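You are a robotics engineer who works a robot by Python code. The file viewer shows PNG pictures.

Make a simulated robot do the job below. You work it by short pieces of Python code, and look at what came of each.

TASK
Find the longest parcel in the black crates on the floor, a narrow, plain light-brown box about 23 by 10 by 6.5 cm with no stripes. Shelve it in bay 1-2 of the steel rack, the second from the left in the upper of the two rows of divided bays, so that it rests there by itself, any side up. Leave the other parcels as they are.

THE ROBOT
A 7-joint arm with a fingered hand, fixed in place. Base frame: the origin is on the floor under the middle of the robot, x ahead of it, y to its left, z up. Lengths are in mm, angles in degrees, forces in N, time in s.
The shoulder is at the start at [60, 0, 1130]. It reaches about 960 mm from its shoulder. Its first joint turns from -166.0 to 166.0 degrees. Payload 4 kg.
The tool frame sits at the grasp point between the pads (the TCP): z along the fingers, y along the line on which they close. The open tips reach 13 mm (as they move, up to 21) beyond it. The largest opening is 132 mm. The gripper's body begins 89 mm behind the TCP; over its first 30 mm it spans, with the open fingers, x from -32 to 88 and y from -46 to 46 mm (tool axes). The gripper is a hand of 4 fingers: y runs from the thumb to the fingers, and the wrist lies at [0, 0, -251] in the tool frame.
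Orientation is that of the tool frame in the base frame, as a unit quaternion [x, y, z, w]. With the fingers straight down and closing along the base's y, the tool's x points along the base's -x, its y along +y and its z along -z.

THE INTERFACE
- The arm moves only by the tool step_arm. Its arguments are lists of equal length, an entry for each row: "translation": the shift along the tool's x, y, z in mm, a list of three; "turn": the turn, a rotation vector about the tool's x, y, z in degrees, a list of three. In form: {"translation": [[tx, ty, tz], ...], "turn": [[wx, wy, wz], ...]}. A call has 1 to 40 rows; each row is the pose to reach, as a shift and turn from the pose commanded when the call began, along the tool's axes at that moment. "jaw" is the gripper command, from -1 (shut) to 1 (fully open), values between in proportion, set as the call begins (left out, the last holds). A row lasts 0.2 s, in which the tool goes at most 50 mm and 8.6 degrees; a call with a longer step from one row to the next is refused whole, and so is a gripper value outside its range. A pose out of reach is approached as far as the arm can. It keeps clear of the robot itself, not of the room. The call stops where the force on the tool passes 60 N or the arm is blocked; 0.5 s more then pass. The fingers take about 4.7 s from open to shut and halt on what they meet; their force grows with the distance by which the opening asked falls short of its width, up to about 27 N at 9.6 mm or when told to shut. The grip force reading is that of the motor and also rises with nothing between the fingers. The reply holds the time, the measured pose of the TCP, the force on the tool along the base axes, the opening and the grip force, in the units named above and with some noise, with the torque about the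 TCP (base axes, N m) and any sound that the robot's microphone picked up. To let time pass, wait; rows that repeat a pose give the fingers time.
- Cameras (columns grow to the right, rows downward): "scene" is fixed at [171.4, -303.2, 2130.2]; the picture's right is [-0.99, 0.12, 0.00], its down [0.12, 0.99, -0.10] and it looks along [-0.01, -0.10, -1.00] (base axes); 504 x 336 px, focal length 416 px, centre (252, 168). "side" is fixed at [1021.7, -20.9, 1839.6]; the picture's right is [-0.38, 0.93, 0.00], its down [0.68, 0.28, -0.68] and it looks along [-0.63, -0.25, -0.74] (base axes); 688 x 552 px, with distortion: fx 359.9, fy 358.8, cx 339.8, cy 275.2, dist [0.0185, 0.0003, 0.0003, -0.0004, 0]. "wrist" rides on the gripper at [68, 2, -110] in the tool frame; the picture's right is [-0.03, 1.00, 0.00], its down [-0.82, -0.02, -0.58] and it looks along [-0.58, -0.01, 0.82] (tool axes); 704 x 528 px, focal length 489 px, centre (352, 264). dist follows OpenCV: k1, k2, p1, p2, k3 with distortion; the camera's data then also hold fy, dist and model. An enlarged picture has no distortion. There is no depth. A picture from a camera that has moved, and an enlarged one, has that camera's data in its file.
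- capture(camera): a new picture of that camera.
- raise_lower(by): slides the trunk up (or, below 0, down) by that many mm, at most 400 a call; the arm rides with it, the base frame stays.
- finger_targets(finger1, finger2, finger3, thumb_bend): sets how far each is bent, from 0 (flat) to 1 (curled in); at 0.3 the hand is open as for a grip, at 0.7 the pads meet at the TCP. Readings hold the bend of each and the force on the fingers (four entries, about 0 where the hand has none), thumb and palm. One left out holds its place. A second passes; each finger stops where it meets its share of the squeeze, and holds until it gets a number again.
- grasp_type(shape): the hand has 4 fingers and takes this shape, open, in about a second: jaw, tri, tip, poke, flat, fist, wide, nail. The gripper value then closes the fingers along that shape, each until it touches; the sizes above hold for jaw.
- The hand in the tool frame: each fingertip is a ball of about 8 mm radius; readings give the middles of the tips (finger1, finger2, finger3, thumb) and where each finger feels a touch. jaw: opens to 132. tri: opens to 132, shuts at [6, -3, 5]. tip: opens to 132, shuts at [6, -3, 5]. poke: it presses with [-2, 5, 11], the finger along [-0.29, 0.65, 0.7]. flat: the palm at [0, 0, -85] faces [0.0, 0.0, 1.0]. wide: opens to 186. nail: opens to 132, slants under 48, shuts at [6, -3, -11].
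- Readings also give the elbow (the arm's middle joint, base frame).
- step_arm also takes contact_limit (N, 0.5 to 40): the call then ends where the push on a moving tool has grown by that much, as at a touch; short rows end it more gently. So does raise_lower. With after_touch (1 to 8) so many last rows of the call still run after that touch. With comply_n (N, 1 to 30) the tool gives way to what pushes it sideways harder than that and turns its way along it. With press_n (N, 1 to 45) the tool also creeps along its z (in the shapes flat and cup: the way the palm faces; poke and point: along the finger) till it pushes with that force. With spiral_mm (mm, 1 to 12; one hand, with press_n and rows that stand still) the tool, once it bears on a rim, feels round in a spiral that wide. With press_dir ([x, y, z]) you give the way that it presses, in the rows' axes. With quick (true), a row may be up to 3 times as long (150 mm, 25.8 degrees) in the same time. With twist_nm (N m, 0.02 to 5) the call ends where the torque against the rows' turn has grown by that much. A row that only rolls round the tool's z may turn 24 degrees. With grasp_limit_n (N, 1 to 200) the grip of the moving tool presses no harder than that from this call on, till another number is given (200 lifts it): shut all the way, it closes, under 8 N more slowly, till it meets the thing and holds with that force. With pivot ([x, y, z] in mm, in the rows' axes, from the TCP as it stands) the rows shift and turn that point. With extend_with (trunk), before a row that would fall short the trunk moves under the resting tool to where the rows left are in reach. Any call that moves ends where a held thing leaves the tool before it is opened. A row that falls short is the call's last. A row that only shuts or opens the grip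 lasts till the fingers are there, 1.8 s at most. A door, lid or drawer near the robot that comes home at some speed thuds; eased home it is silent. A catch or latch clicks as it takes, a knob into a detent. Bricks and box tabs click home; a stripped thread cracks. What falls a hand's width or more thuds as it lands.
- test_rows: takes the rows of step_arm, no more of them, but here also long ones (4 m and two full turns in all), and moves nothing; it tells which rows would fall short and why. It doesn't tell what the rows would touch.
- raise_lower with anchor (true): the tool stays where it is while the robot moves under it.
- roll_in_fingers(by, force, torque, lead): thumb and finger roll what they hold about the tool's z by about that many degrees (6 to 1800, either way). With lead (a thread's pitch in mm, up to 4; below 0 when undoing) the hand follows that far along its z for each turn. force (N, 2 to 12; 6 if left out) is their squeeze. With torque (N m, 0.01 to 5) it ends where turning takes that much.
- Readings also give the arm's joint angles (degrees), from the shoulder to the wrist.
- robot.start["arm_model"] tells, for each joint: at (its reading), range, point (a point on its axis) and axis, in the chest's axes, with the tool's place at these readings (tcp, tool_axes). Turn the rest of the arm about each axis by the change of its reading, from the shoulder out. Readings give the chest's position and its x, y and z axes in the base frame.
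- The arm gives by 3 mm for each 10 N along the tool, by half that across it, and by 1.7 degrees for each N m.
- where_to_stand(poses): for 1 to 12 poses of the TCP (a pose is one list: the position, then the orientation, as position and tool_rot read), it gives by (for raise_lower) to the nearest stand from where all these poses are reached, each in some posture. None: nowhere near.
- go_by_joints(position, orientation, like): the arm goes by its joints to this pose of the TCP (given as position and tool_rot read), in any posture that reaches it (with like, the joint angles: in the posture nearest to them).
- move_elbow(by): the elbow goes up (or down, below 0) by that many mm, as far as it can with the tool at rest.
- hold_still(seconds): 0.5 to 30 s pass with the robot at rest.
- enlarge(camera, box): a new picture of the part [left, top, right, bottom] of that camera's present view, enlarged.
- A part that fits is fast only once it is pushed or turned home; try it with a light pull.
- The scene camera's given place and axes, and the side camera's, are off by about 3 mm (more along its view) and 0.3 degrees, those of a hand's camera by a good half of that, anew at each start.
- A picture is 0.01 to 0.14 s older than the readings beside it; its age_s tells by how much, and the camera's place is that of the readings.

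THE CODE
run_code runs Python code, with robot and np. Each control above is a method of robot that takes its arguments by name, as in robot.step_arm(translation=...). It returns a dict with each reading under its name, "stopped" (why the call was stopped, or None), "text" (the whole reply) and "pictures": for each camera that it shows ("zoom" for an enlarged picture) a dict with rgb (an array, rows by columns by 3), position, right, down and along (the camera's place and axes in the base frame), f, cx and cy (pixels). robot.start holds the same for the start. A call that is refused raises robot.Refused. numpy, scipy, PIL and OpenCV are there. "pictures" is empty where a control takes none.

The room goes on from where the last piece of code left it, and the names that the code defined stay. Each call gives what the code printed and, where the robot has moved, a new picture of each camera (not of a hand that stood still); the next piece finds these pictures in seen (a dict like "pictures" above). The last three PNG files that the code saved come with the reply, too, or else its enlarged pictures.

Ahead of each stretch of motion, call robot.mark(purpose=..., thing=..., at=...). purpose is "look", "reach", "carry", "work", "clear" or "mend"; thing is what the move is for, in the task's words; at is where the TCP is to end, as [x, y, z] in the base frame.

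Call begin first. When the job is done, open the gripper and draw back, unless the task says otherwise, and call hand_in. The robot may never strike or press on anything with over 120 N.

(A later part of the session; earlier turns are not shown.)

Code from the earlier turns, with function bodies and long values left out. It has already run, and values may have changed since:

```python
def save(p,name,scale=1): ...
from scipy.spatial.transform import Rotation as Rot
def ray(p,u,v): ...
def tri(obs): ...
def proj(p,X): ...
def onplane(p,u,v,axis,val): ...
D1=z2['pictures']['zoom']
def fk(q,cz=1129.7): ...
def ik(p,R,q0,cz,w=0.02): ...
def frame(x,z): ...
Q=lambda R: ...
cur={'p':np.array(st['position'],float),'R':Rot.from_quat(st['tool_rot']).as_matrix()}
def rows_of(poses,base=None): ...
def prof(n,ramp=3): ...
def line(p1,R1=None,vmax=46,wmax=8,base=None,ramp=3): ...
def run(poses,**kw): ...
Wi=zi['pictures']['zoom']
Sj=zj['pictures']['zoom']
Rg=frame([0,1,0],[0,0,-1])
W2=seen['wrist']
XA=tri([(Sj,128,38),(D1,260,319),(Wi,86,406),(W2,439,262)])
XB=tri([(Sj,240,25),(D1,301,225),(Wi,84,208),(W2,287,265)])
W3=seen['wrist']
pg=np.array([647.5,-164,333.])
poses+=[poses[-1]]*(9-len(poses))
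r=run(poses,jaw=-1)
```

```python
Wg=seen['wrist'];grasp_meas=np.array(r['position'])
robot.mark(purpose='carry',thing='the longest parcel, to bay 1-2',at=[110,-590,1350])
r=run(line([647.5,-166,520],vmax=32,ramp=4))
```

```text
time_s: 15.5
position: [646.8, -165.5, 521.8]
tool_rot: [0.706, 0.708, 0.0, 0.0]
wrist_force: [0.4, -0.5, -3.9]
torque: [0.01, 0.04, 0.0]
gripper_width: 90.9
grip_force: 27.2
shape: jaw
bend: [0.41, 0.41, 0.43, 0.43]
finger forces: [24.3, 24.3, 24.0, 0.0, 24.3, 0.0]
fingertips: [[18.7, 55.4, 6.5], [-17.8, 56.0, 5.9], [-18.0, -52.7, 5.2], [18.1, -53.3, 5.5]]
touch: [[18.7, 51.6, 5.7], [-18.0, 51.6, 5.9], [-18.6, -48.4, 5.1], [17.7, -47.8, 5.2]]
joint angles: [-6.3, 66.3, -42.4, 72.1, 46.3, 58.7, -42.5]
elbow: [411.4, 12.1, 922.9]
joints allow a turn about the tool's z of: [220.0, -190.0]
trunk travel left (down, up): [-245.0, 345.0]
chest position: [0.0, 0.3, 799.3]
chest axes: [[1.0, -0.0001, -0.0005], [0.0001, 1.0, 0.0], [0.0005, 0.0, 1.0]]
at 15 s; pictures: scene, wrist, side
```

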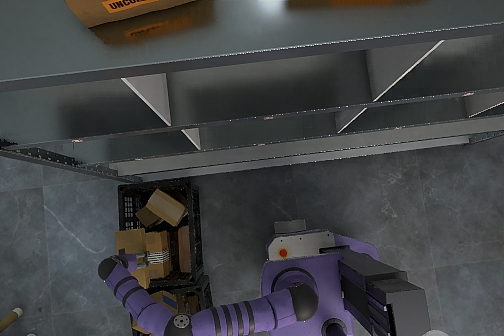

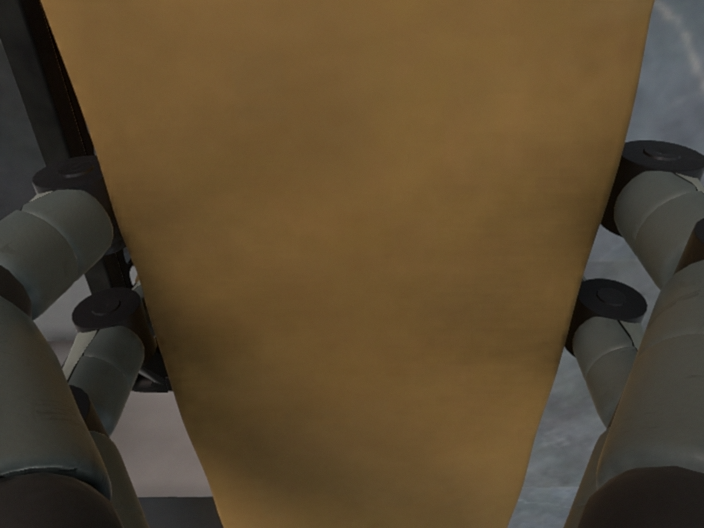

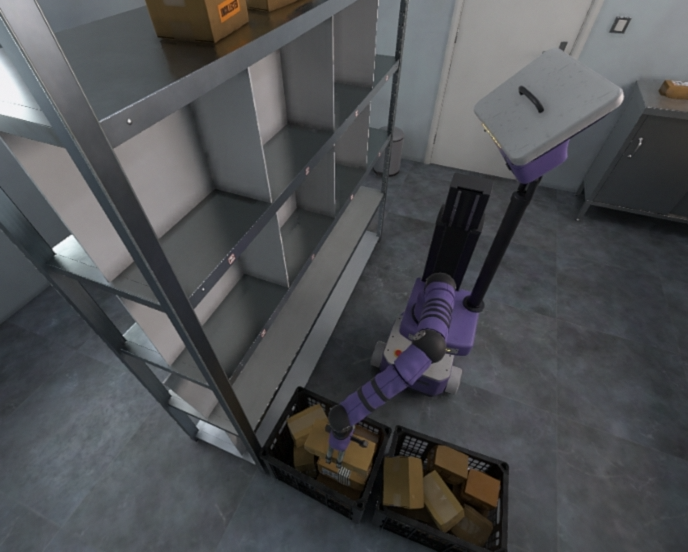

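```python
from math import comb
Rp=frame([0,0,1],[0,-1,0])
corn=np.array([[x,y,z] for x in(-116,116) for y in(-50,52) for z in(-30,42)],float)
def bez(C,t):
    n=len(C)-1;return sum(comb(n,i)*(1-t)**(n-i)*t**i*np.array(C[i],float) for i in range(n+1))
def curve(C,n,ramp=4):
    ts=np.linspace(0,1,600);Pp=np.array([bez(C,t) for t in ts]);L=np.r_[0,np.cumsum(np.linalg.norm(np.diff(Pp,axis=0),axis=1))]
    s=prof(n,ramp);return s,[bez(C,np.interp(a*L[-1],L,ts)) for a in s],L[-1]
ax=np.array([0,1,1])/np.sqrt(2)
sg=1 if (Rot.from_rotvec(ax*np.pi/2).as_matrix()@Rg)[0,2]>0 else -1
C=[cur['p'],[700,-215,950],[480,-400,1330],[115,-420,1385]]
s,Ps,L=curve(C,32)
carry=[(p,Rot.from_rotvec(sg*ax*np.pi*a).as_matrix()@Rg) for a,p in zip(s,Ps)]
print(L,np.abs(carry[-1][1]-Rp).max())
q=np.array(r['joint angles'])
for p,R in carry:
    q,e=ik(p,R,q,800);pts=fk(q,800)[2]
    print(p,q,round(e,1),'elbow',pts[3],'wrist',pts[5],'box ymin',round((corn@R.T+p)[:,1].min()))
print(robot.test_rows(**rows_of(carry+[(np.array([110,-590,1380.]),Rp),(np.array([110,-590,1345.]),Rp)]))['text'])
zc1=robot.enlarge(camera='scene',box=[100,170,240,300])
```

```text
1156.1004150361525 2.220446049250313e-16
[ 648.5 -167.   528.9] [ -6.5  65.4 -42.6  73.   46.8  58.1 -42.1] 0.0 elbow [408.1  14.1 929. ] wrist [ 644.1 -167.   780.3] box ymin -284
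[ 650.4 -169.2  546.7] [ -7.   63.  -43.2  75.   47.6  57.1 -41.5] 0.0 elbow [402.3  16.  943.4] wrist [ 637.3 -168.9  797.8] box ymin -288
[ 652.7 -172.8  573.5] [ -7.7  59.6 -44.3  77.8  48.6  55.8 -40.6] 0.0 elbow [392.7  18.8 964.1] wrist [ 626.5 -171.4  823.5] box ymin -294
[ 654.6 -178.1  609.2] [ -8.8  55.1 -45.8  81.2  49.9  54.1 -39.1] 0.0 elbow [378.5  22.4 989.9] wrist [ 611.3 -174.3  856.8] box ymin -302
[ 655.2 -184.8  649.3] [-10.3  50.4 -47.9  84.4  51.1  52.3 -37.2] 0.0 elbow [ 360.8   26.3 1016.5] wrist [ 593.2 -176.9  892.8] box ymin -311
[ 654.2 -192.2  689.2] [-11.9  45.8 -50.3  87.3  52.   50.5 -34.8] 0.0 elbow [ 341.6   30.2 1040.5] wrist [ 574.2 -178.8  927.2] box ymin -321
[ 651.7 -200.3  729. ] [-13.9  41.5 -53.   89.6  52.5  48.7 -32.1] 0.0 elbow [ 321.3   34.  1061.9] wrist [ 554.7 -179.9  960. ] box ymin -330
[ 647.5 -209.   768.4] [-16.3  37.4 -56.1  91.6  52.6  46.8 -29. ] 0.0 elbow [ 300.2   37.7 1081. ] wrist [ 534.7 -180.4  991.3] box ymin -340
[ 641.7 -218.3  807.6] [-19.1  33.6 -59.6  93.1  52.3  44.9 -25.4] 0.0 elbow [ 278.6   41.4 1097.6] wrist [ 514.4 -180.3 1021. ] box ymin -349
[ 634.2 -228.   846.3] [-22.4  30.  -63.7  94.3  51.4  42.9 -21.4] 0.0 elbow [ 256.8   45.  1112. ] wrist [ 494.  -179.6 1049.3] box ymin -359
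[ 625.  -238.3  884.6] [-26.5  26.8 -68.6  95.2  50.2  40.9 -17. ] 0.0 elbow [ 235.3   48.6 1124. ] wrist [ 473.6 -178.5 1076.2] box ymin -368
[ 614.2 -248.9  922.3] [-31.5  24.  -74.4  95.7  48.6  39.  -12.1] 0.0 elbow [ 214.8   52.5 1133.7] wrist [ 453.4 -176.9 1101.6] box ymin -377
[ 601.6 -259.9  959.3] [-37.4  22.  -81.5  95.8  47.1  37.4  -7.3] 0.0 elbow [ 196.4   57.7 1140.8] wrist [ 433.5 -175.  1125.8] box ymin -386
[ 587.3 -271.2  995.6] [-43.9  21.1 -89.9  95.7  46.5  36.4  -2.9] 0.0 elbow [ 181.9   65.4 1144.9] wrist [ 413.9 -173.  1148.8] box ymin -394
[ 571.3 -282.7 1031.2] [-49.7  21.5 -98.7  95.3  47.1  36.1   0.8] 0.0 elbow [ 172.5   75.5 1146. ] wrist [ 394.6 -170.8 1170.7] box ymin -402
[ 553.5 -294.4 1065.8] [ -53.9   22.8 -106.6   94.7   48.6   36.3    3.9] 0.0 elbow [ 167.6   86.6 1145. ] wrist [ 375.8 -168.6 1191.5] box ymin -410
[ 534.  -306.1 1099.4] [ -56.3   24.4 -113.2   93.8   50.2   36.8    7.1] 0.0 elbow [ 165.8   96.7 1142.9] wrist [ 357.3 -166.5 1211.2] box ymin -418
[ 512.6 -317.8 1132. ] [ -57.3   26.  -118.7   92.7   51.7   37.3   10.5] 0.0 elbow [ 166.2  105.  1140.3] wrist [ 339.2 -164.5 1230.1] box ymin -425
[ 489.4 -329.5 1163.2] [ -57.3   27.4 -123.4   91.4   52.8   37.9   14.2] 0.0 elbow [ 168.3  111.1 1137.7] wrist [ 321.3 -162.8 1248. ] box ymin -431
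[ 464.4 -340.9 1193.2] [ -56.5   28.7 -127.3   89.9   53.7   38.6   18.1] 0.0 elbow [ 171.6  114.9 1135.3] wrist [ 303.7 -161.4 1265.1] box ymin -437
[ 437.5 -352.  1221.6] [ -55.1   29.7 -130.8   88.3   54.3   39.2   22.2] 0.0 elbow [ 175.7  116.3 1133.4] wrist [ 286.2 -160.3 1281.3] box ymin -443
[ 408.9 -362.8 1248.3] [ -53.1   30.4 -133.9   86.5   54.6   39.8   26.5] 0.0 elbow [ 180.2  115.5 1132.1] wrist [ 268.8 -159.7 1296.6] box ymin -448
[ 378.5 -373.  1273.2] [ -50.8   30.8 -136.7   84.7   54.7   40.4   31. ] 0.0 elbow [ 184.8  112.4 1131.5] wrist [ 251.3 -159.5 1311.1] box ymin -452
[ 346.3 -382.6 1296.2] [ -48.1   31.  -139.1   82.9   54.7   41.1   35.6] 0.0 elbow [ 189.1  107.4 1131.5] wrist [ 233.6 -159.7 1324.7] box ymin -456
[ 312.5 -391.4 1317. ] [ -45.2   31.  -141.4   81.    54.5   41.7   40.3] 0.0 elbow [ 192.8  100.6 1132.2] wrist [ 215.7 -160.3 1337.3] box ymin -459
[ 277.2 -399.2 1335.4] [ -42.1   30.6 -143.3   79.1   54.1   42.4   45.1] 0.0 elbow [ 195.6   92.2 1133.5] wrist [ 197.3 -161.2 1348.8] box ymin -462
[ 240.5 -406.1 1351.4] [ -38.7   30.1 -145.1   77.3   53.6   43.1   49.9] 0.0 elbow [ 197.2   82.6 1135.3] wrist [ 178.6 -162.6 1359.3] box ymin -463
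[ 202.5 -411.8 1364.8] [ -35.3   29.4 -146.6   75.5   52.9   43.8   54.7] 0.0 elbow [ 197.5   72.1 1137.6] wrist [ 159.4 -164.2 1368.6] box ymin -464
[ 168.  -415.9 1374.5] [ -26.6   29.9 -147.    73.5   57.6   47.2   57. ] 2.1 elbow [ 209.7   52.  1136.1] wrist [ 143.3 -167.5 1377. ] box ymin -464
[ 141.6 -418.2 1380.4] [ -22.7   29.2 -147.    71.8   57.5   48.1   60.4] 4.4 elbow [ 209.1   40.1 1138. ] wrist [ 131.1 -170.6 1383.2] box ymin -463
[ 123.9 -419.5 1383.6] [ -19.9   28.8 -147.    70.7   57.6   48.9   62.6] 5.5 elbow [ 208.4   32.1 1139.2] wrist [ 122.4 -172.5 1386.9] box ymin -462
[ 115. -420. 1385.] [ -18.5   28.6 -147.    70.3   57.8   49.3   63.6] 5.9 elbow [ 208.    28.  1139.7] wrist [ 118.  -173.4 1388.6] box ymin -462
every row is in reach
fingertips at the last pose, as now bent (base frame): [[54.0, -596.0, 1364.0], [53.0, -595.0, 1328.0], [162.0, -595.0, 1328.0], [162.0, -595.0, 1364.0]]
at 15 s; pictures: scene, wrist, side, 031_zoom.png
```

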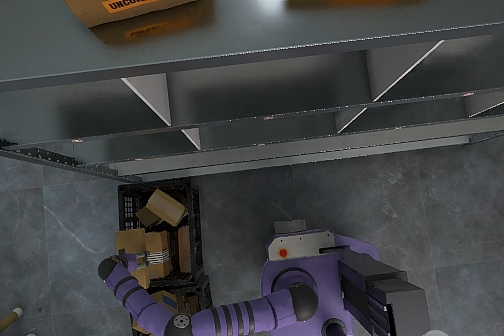

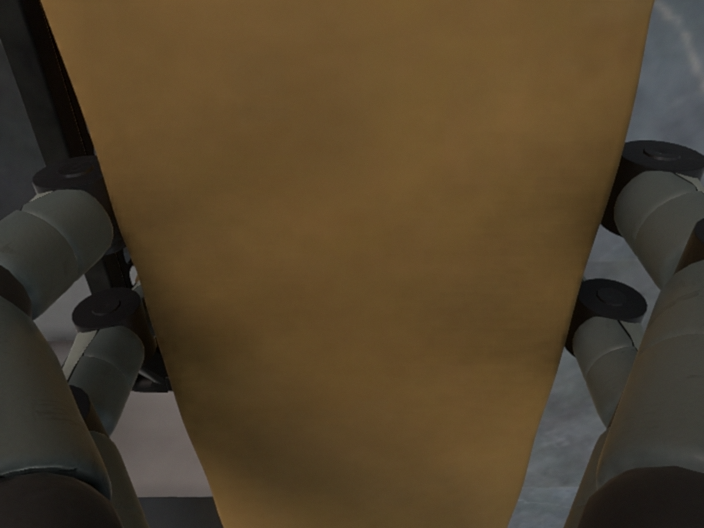

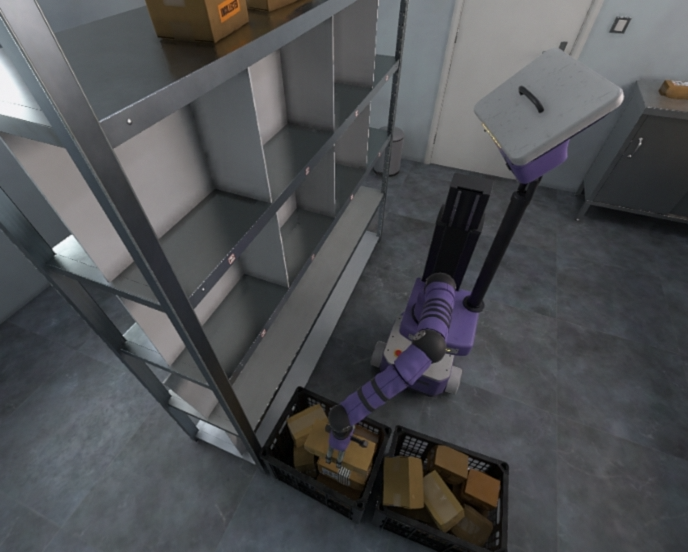

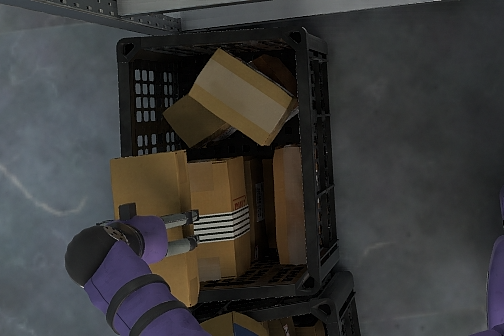

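```python
C=[cur['p'],[700,-215,950],[480,-375,1330],[115,-415,1385]]
s,Ps,L=curve(C,32)
carry=[(p,Rot.from_rotvec(sg*ax*np.pi*a).as_matrix()@Rg) for a,p in zip(s,Ps)]
t=robot.test_rows(**rows_of(carry))['text'];print(t)
if 'every row is in reach' in t:
    robot.mark(purpose='carry',thing='the longest parcel, to bay 1-2',at=[110,-590,1350])
    r=run(carry)
    zd=robot.enlarge(camera='side',box=[250,60,410,220])
    zs_=robot.enlarge(camera='scene',box=[200,75,340,175])
```

```text
every row is in reach
fingertips at the last pose, as now bent (base frame): [[59.0, -421.0, 1404.0], [58.0, -420.0, 1368.0], [167.0, -420.0, 1368.0], [167.0, -420.0, 1404.0]]
time_s: 23.4
position: [115.4, -415.4, 1386.4]
tool_rot: [0.501, -0.499, 0.502, 0.498]
wrist_force: [-0.4, -0.9, -2.9]
torque: [0.02, -0.02, 0.0]
gripper_width: 90.7
grip_force: 27.0
shape: jaw
bend: [0.41, 0.41, 0.43, 0.44]
finger forces: [24.3, 24.2, 23.9, 0.0, 24.5, 0.1]
fingertips: [[18.7, 55.4, 6.5], [-17.8, 56.0, 5.9], [-18.0, -52.7, 5.2], [18.1, -53.3, 5.5]]
touch: [[18.4, 50.6, 5.6], [-17.5, 51.9, 4.7], [-17.9, -48.5, 4.1], [18.2, -48.3, 4.8]]
joint angles: [53.4, -17.8, -9.1, 72.0, -43.0, 42.9, 121.3]
elbow: [10.5, 60.2, 1163.3]
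joints allow a turn about the tool's z of: [110.0, -270.0]
trunk travel left (down, up): [-245.0, 345.0]
chest position: [-0.2, 1.6, 801.3]
chest axes: [[1.0, -0.0001, 0.0001], [0.0001, 1.0, 0.0001], [-0.0001, -0.0001, 1.0]]
at 23 s; pictures: scene, wrist, side, 035_zoom.png, 036_zoom.png
```

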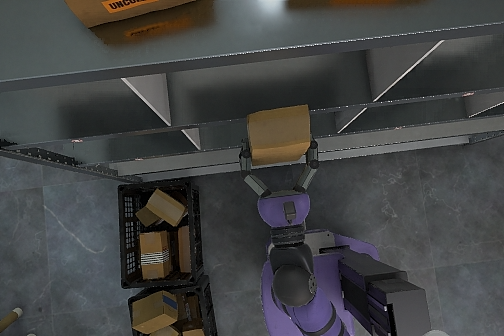

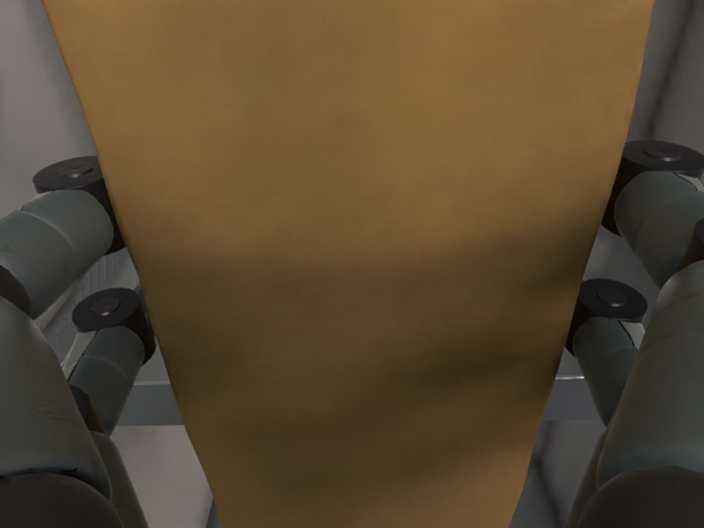

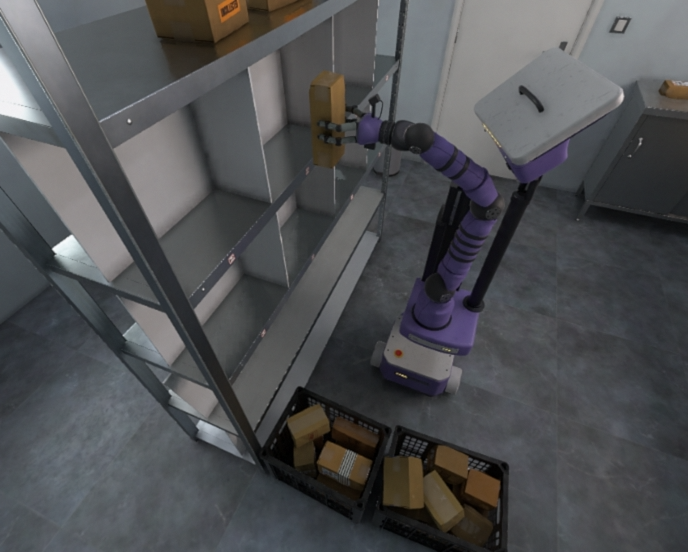

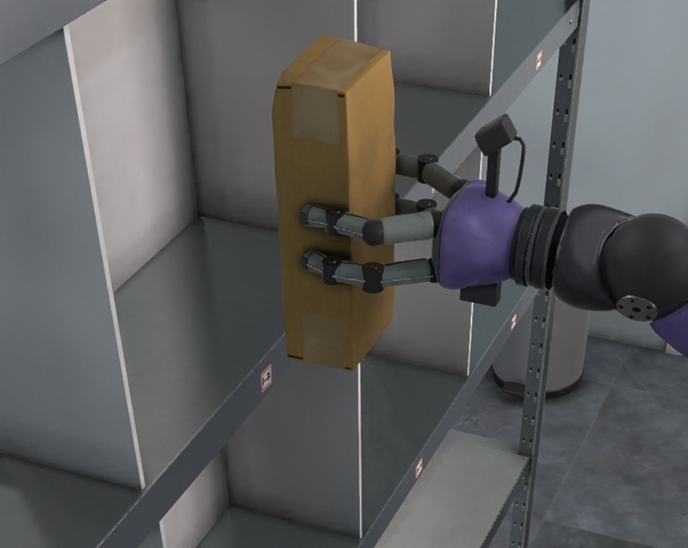

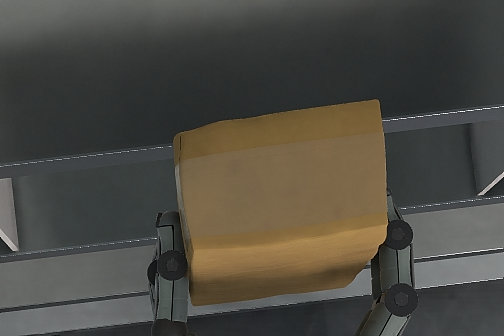

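```python
Dd=zd['pictures']['zoom'];Ss=zs_['pictures']['zoom'];W4=seen['wrist']
for n,(u,v) in {'bot far':(287,358),'bot near':(353,369),'top far':(276,87),'top near':(346,94),'tip up':(306,213),'tip low':(310,259)}.items():
    print(n,onplane(Dd,u,v,0,162 if 'tip' not in n else 168))
print('bot near +x',tri([(Dd,353,369),(Ss,193,305)]))
print('top near +x',tri([(Dd,346,94),(Ss,186,250)]))
print('top near -x',tri([(Dd,390,51),(Ss,386,224)]))
print('top far -x',tri([(Dd,321,36),(Ss,379,100)]))
print('shelf edge wrist',onplane(W4,150,382,1,-500),onplane(W4,570,378,1,-500),onplane(W4,150,426,1,-500))
ins=[(p,Rp) for p in curve([cur['p'],[113,-540,1385],[112,-588,1390],[112,-588,1363]],11,3)[1]]
print([p for p,_ in ins]);print(robot.test_rows(**rows_of(ins))['text'])
```

```text
bot far [ 162.  -453.9 1275.9]
bot near [ 162.  -392.2 1279.2]
top far [ 162.  -449.6 1495.6]
top near [ 162.  -394.2 1498.4]
tip up [ 168.  -427.  1409.2]
tip low [ 168.  -425.2 1372.6]
bot near +x (array([ 160.4, -391. , 1278.4]), array([1.7, 1.7]))
top near +x (array([ 163.1, -393.1, 1498.8]), array([0.6, 0.6]))
top near -x (array([  71.3, -394.7, 1498.5]), array([1.6, 1.6]))
top far -x (array([  67.3, -452.8, 1500.4]), array([2.5, 2.5]))
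shelf edge wrist [ 238.1 -500.  1236.3] [  -6.2 -500.  1233.9] [ 249.1 -500.  1195.3]
[array([ 114.9, -421.2, 1385. ]), array([ 114.7, -433.6, 1385. ]), array([ 114.4, -452.2, 1385.1]), array([ 114. , -474. , 1385.3]), array([ 113.7, -495.7, 1385.4]), array([ 113.3, -517.4, 1385.3]), array([ 112.9, -539.1, 1384.7]), array([ 112.5, -560.7, 1382.8]), array([ 112.2, -578.6, 1377.8]), array([ 112. , -587. , 1369.1]), array([ 112., -588., 1363.])]
every row is in reach
fingertips at the last pose, as now bent (base frame): [[56.0, -594.0, 1382.0], [55.0, -593.0, 1346.0], [164.0, -593.0, 1346.0], [164.0, -593.0, 1382.0]]
at 23 s; pictures: scene, wrist, side
```

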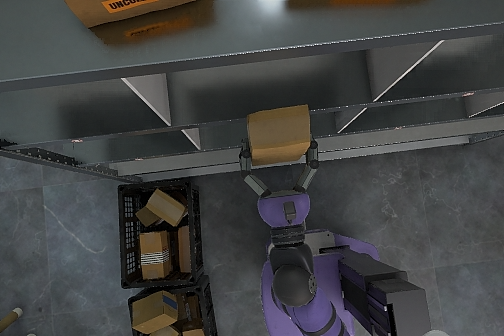

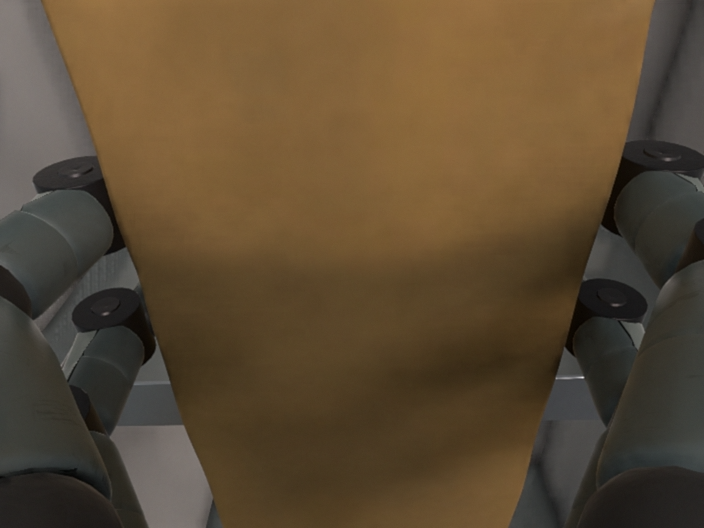

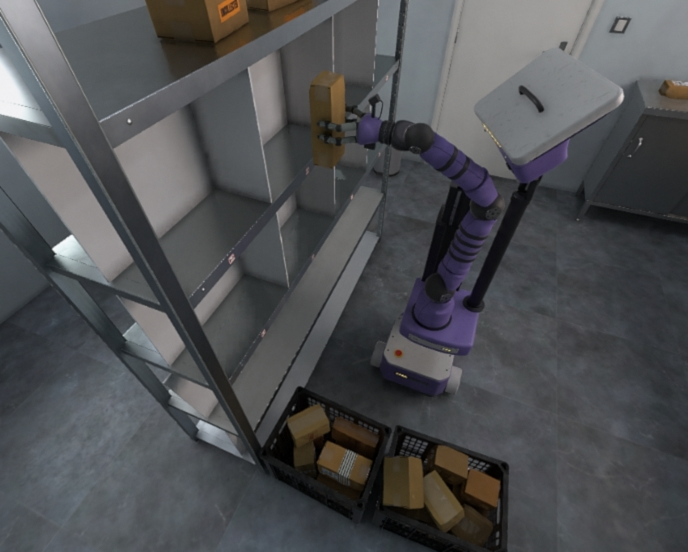

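```python
robot.mark(purpose='carry',thing='the longest parcel, into bay 1-2',at=[112,-588,1346])
r=run(ins)
if not r['stopped']:
    down=[(np.array([112,-588,z],float),Rp) for z in np.arange(1360.5,1337,-2.0)]
    r=run(down,contact_limit=4)
    zd=robot.enlarge(camera='side',box=[220,55,380,215])
```

```text
time_s: 26.0
position: [110.2, -589.6, 1363.8]
tool_rot: [0.5, -0.498, 0.502, 0.5]
wrist_force: [-0.5, -0.5, -4.6]
torque: [0.03, -0.02, 0.0]
gripper_width: 90.7
grip_force: 27.0
shape: jaw
bend: [0.41, 0.41, 0.43, 0.44]
finger forces: [24.3, 24.2, 23.9, 0.1, 24.5, 0.0]
fingertips: [[18.7, 55.4, 6.5], [-17.8, 56.0, 5.9], [-18.0, -52.7, 5.2], [18.1, -53.3, 5.5]]
touch: [[17.4, 51.6, 5.9], [-18.0, 50.8, 5.0], [-17.5, -47.6, 5.1], [18.1, -48.0, 4.9]]
joint angles: [56.3, 6.5, -31.0, 53.9, -5.3, 30.6, 97.9]
elbow: [86.6, -70.0, 1163.6]
joints allow a turn about the tool's z of: [100.0, -280.0]
trunk travel left (down, up): [-245.0, 345.0]
chest position: [-0.1, 1.4, 801.3]
chest axes: [[1.0, -0.0001, -0.0001], [0.0001, 1.0, 0.0003], [0.0001, -0.0003, 1.0]]
time_s: 28.2
position: [110.4, -587.3, 1349.9]
tool_rot: [0.5, -0.5, 0.501, 0.499]
wrist_force: [-0.1, 0.5, -2.3]
torque: [0.01, -0.09, 0.05]
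gripper_width: 90.7
grip_force: 26.9
shape: jaw
bend: [0.41, 0.41, 0.43, 0.44]
finger forces: [24.6, 24.3, 24.0, 0.0, 24.6, 0.0]
fingertips: [[18.7, 55.4, 6.5], [-17.8, 56.0, 5.9], [-18.0, -52.7, 5.2], [18.1, -53.3, 5.5]]
touch: [[18.4, 50.5, 6.2], [-18.0, 51.7, 4.7], [-18.1, -48.6, 5.0], [18.5, -47.7, 4.8]]
joint angles: [54.1, 4.7, -31.5, 58.7, -9.3, 27.8, 100.8]
elbow: [79.0, -61.7, 1167.2]
joints allow a turn about the tool's z of: [70.0, -280.0]
trunk travel left (down, up): [-246.0, 344.0]
chest position: [-0.1, 1.5, 801.3]
chest axes: [[1.0, -0.0001, -0.0001], [0.0001, 1.0, 0.0001], [0.0001, -0.0001, 1.0]]
stopped in row 9: the force on the tool changed by as much as was asked; the commanded pose now lies on the row's line, as far along as the tool got
at 28 s; pictures: scene, wrist, side, 042_zoom.png
```

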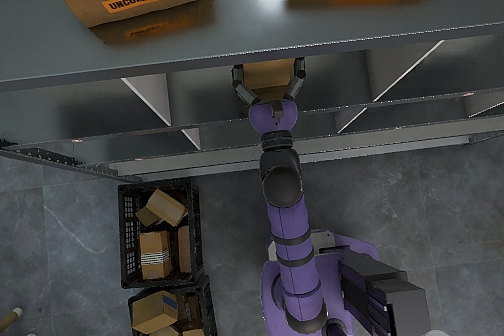

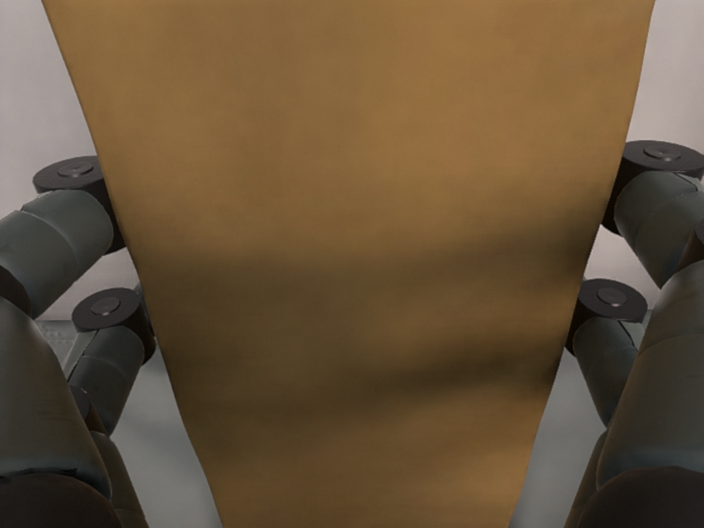

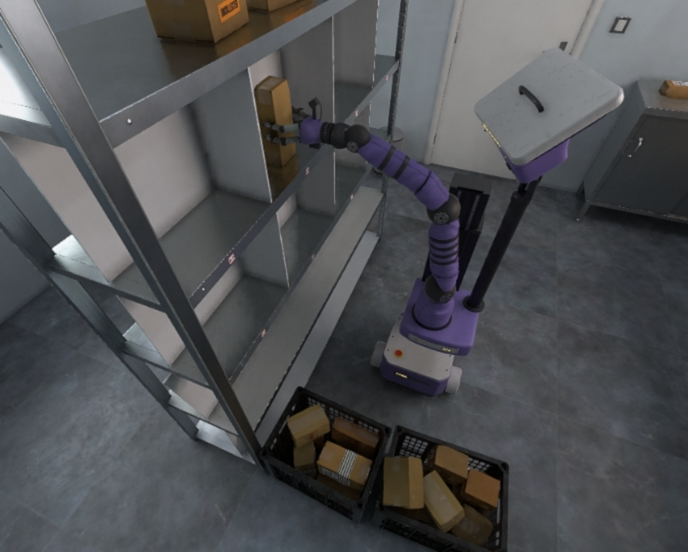

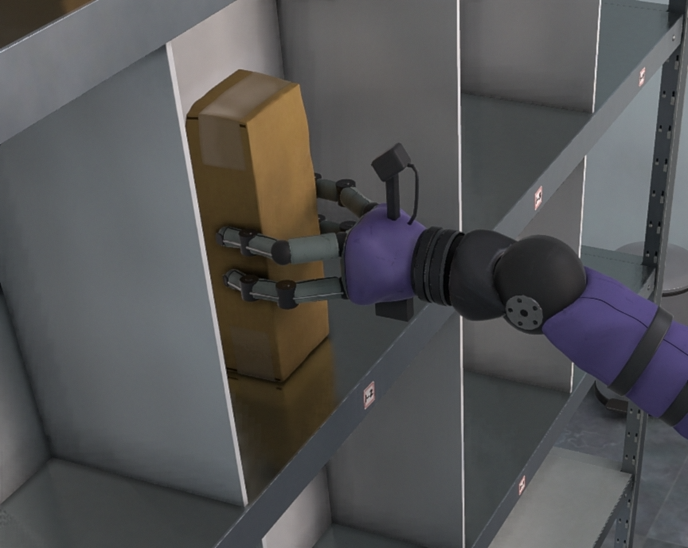

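```python
robot.mark(purpose='clear',thing='the longest parcel in bay 1-2',at=[110,-400,1360])
pp=cur['p']+np.array([0,0,-1.2])
r=run([(pp,cur['R'])]*7,jaw=1)
```

```text
time_s: 29.6
position: [111.1, -587.4, 1349.2]
tool_rot: [0.501, -0.498, 0.502, 0.499]
wrist_force: [-0.3, 0.1, -0.5]
mean force: [-0.19, -0.2, 0.36]
torque: [0.0, 0.0, -0.02]
gripper_width: 131.5
grip_force: 0.0
shape: jaw
bend: [0.3, 0.3, 0.3, 0.3]
finger forces: [0.1, 0.0, 0.0, 0.0, 0.1, 0.0]
fingertips: [[17.5, 74.4, 5.1], [-18.1, 73.9, 5.5], [-18.3, -73.9, 4.7], [17.6, -72.8, 6.1]]
joint angles: [53.7, 4.5, -31.6, 59.3, -10.0, 27.3, 101.3]
elbow: [77.2, -57.6, 1165.8]
joints allow a turn about the tool's z of: [70.0, -280.0]
trunk travel left (down, up): [-246.0, 344.0]
chest position: [-0.1, 1.6, 801.3]
chest axes: [[1.0, -0.0001, -0.0001], [0.0001, 1.0, 0.0], [0.0001, 0.0, 1.0]]
at 30 s; pictures: scene, wrist, side
```

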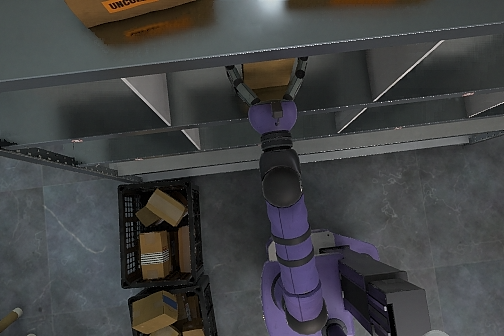

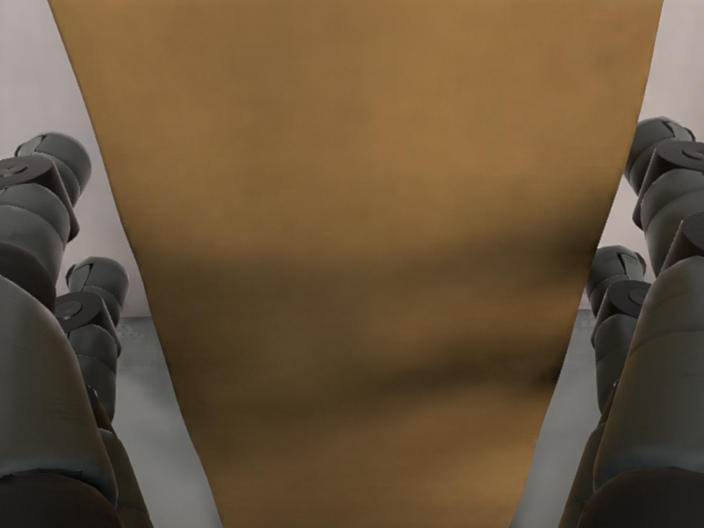

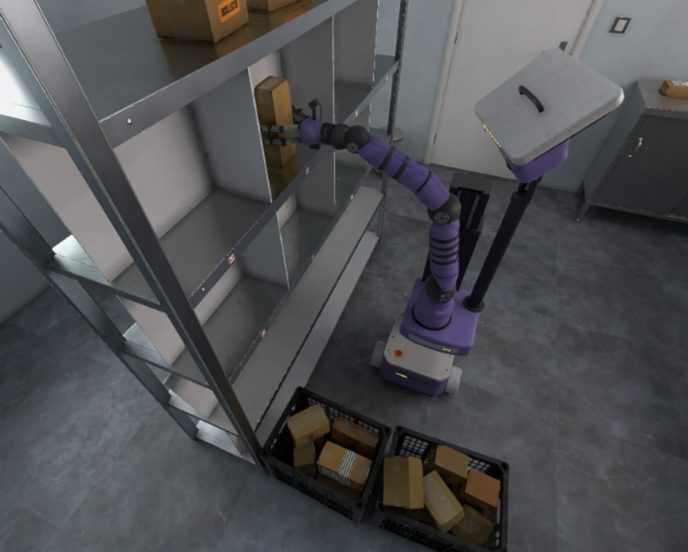

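```python
back=line([110,-400,1360],Rp,vmax=34,ramp=4)
t=robot.test_rows(**rows_of(back))['text'];print(t)
if 'every row is in reach' in t:
    robot.mark(purpose='clear',thing='the longest parcel in bay 1-2',at=[110,-400,1360])
    r=run(back)
e1=robot.enlarge(camera='side',box=[220,55,380,215])
e2=robot.enlarge(camera='side',box=[260,380,400,520])
e3=robot.enlarge(camera='side',box=[370,420,520,552])
```

```text
every row is in reach
fingertips at the last pose, as now bent (base frame): [[37.0, -407.0, 1379.0], [37.0, -406.0, 1343.0], [185.0, -406.0, 1343.0], [184.0, -407.0, 1379.0]]
time_s: 32.0
position: [111.7, -399.4, 1360.6]
tool_rot: [0.501, -0.499, 0.501, 0.499]
wrist_force: [-0.2, -0.6, -0.6]
torque: [-0.04, 0.01, -0.03]
gripper_width: 131.5
grip_force: 0.1
shape: jaw
bend: [0.3, 0.3, 0.3, 0.3]
finger forces: [0.0, 0.0, 0.0, 0.0, 0.0, 0.0]
fingertips: [[17.5, 74.4, 5.1], [-18.1, 73.9, 5.5], [-18.3, -73.9, 4.7], [18.4, -74.6, 5.0]]
joint angles: [53.0, -22.8, -7.9, 81.1, -48.8, 40.8, 127.3]
elbow: [-10.3, 84.9, 1158.5]
joints allow a turn about the tool's z of: [120.0, -120.0]
trunk travel left (down, up): [-246.0, 344.0]
chest position: [-0.1, 1.6, 801.3]
chest axes: [[1.0, -0.0001, 0.0], [0.0001, 1.0, 0.0], [0.0, 0.0, 1.0]]
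at 32 s; pictures: scene, wrist, side, 048_zoom.png, 049_zoom.png, 050_zoom.png
```

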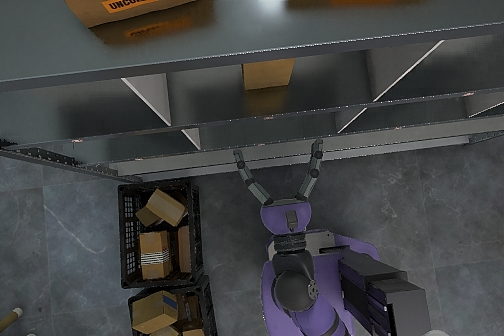

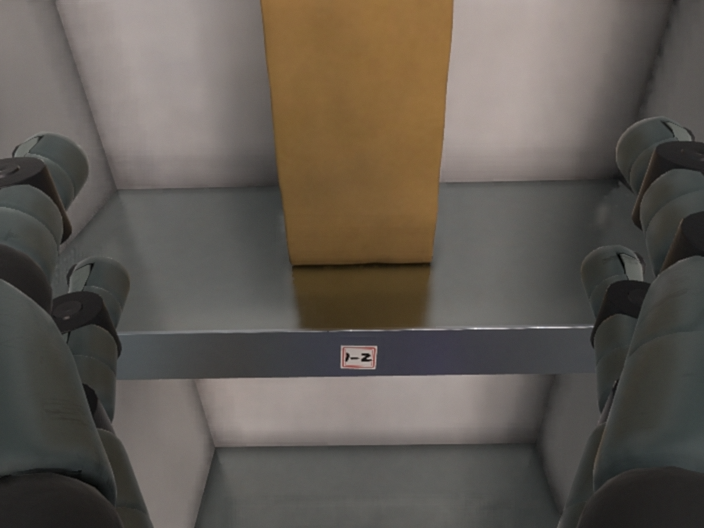

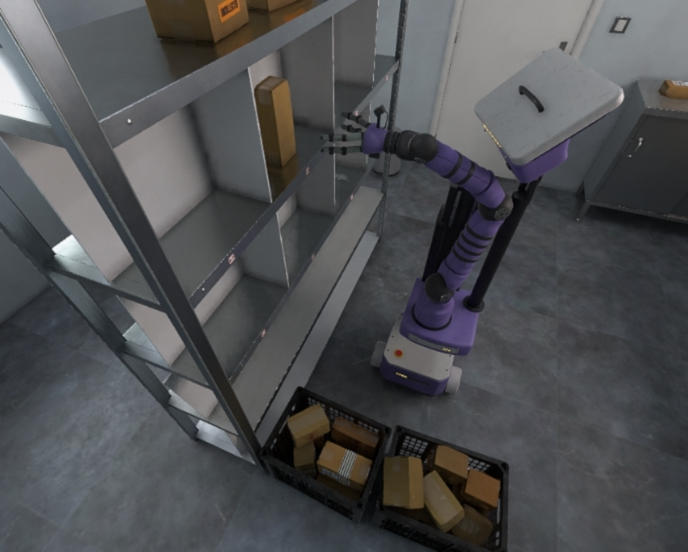

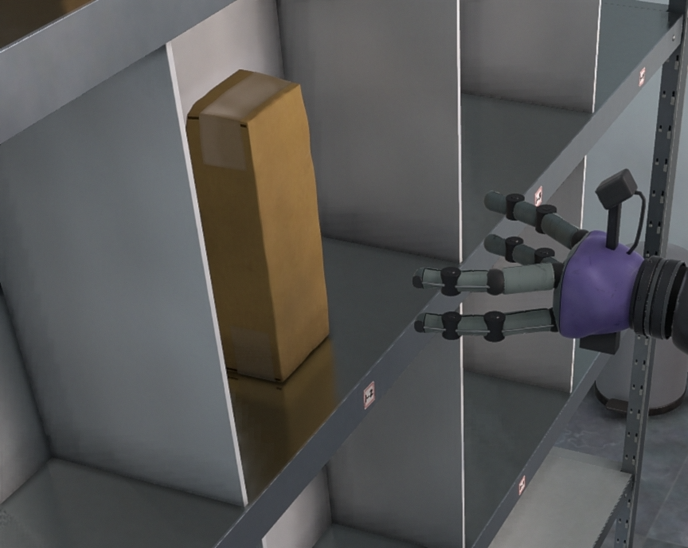

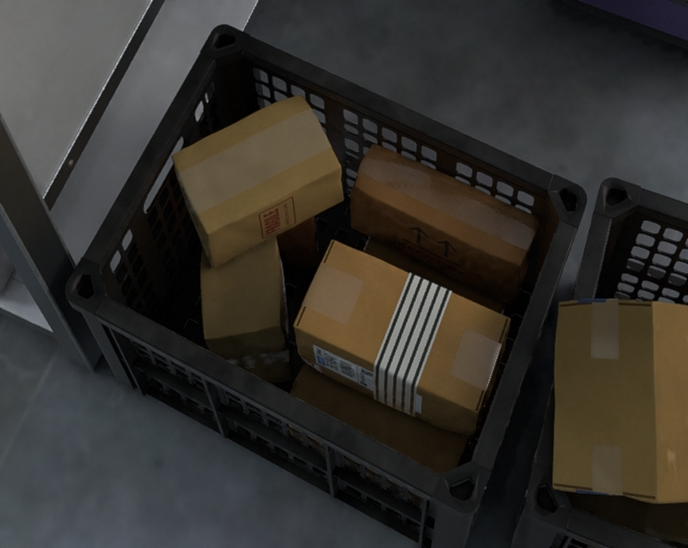

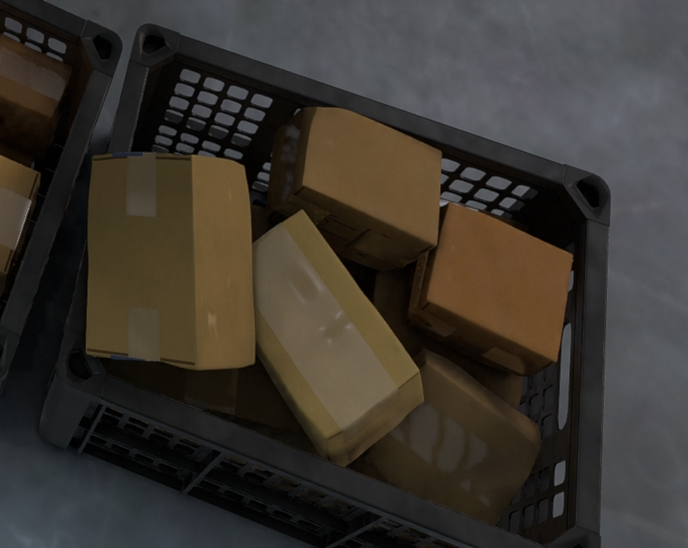

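Request:
hand_in()

```text
Handed in.
```

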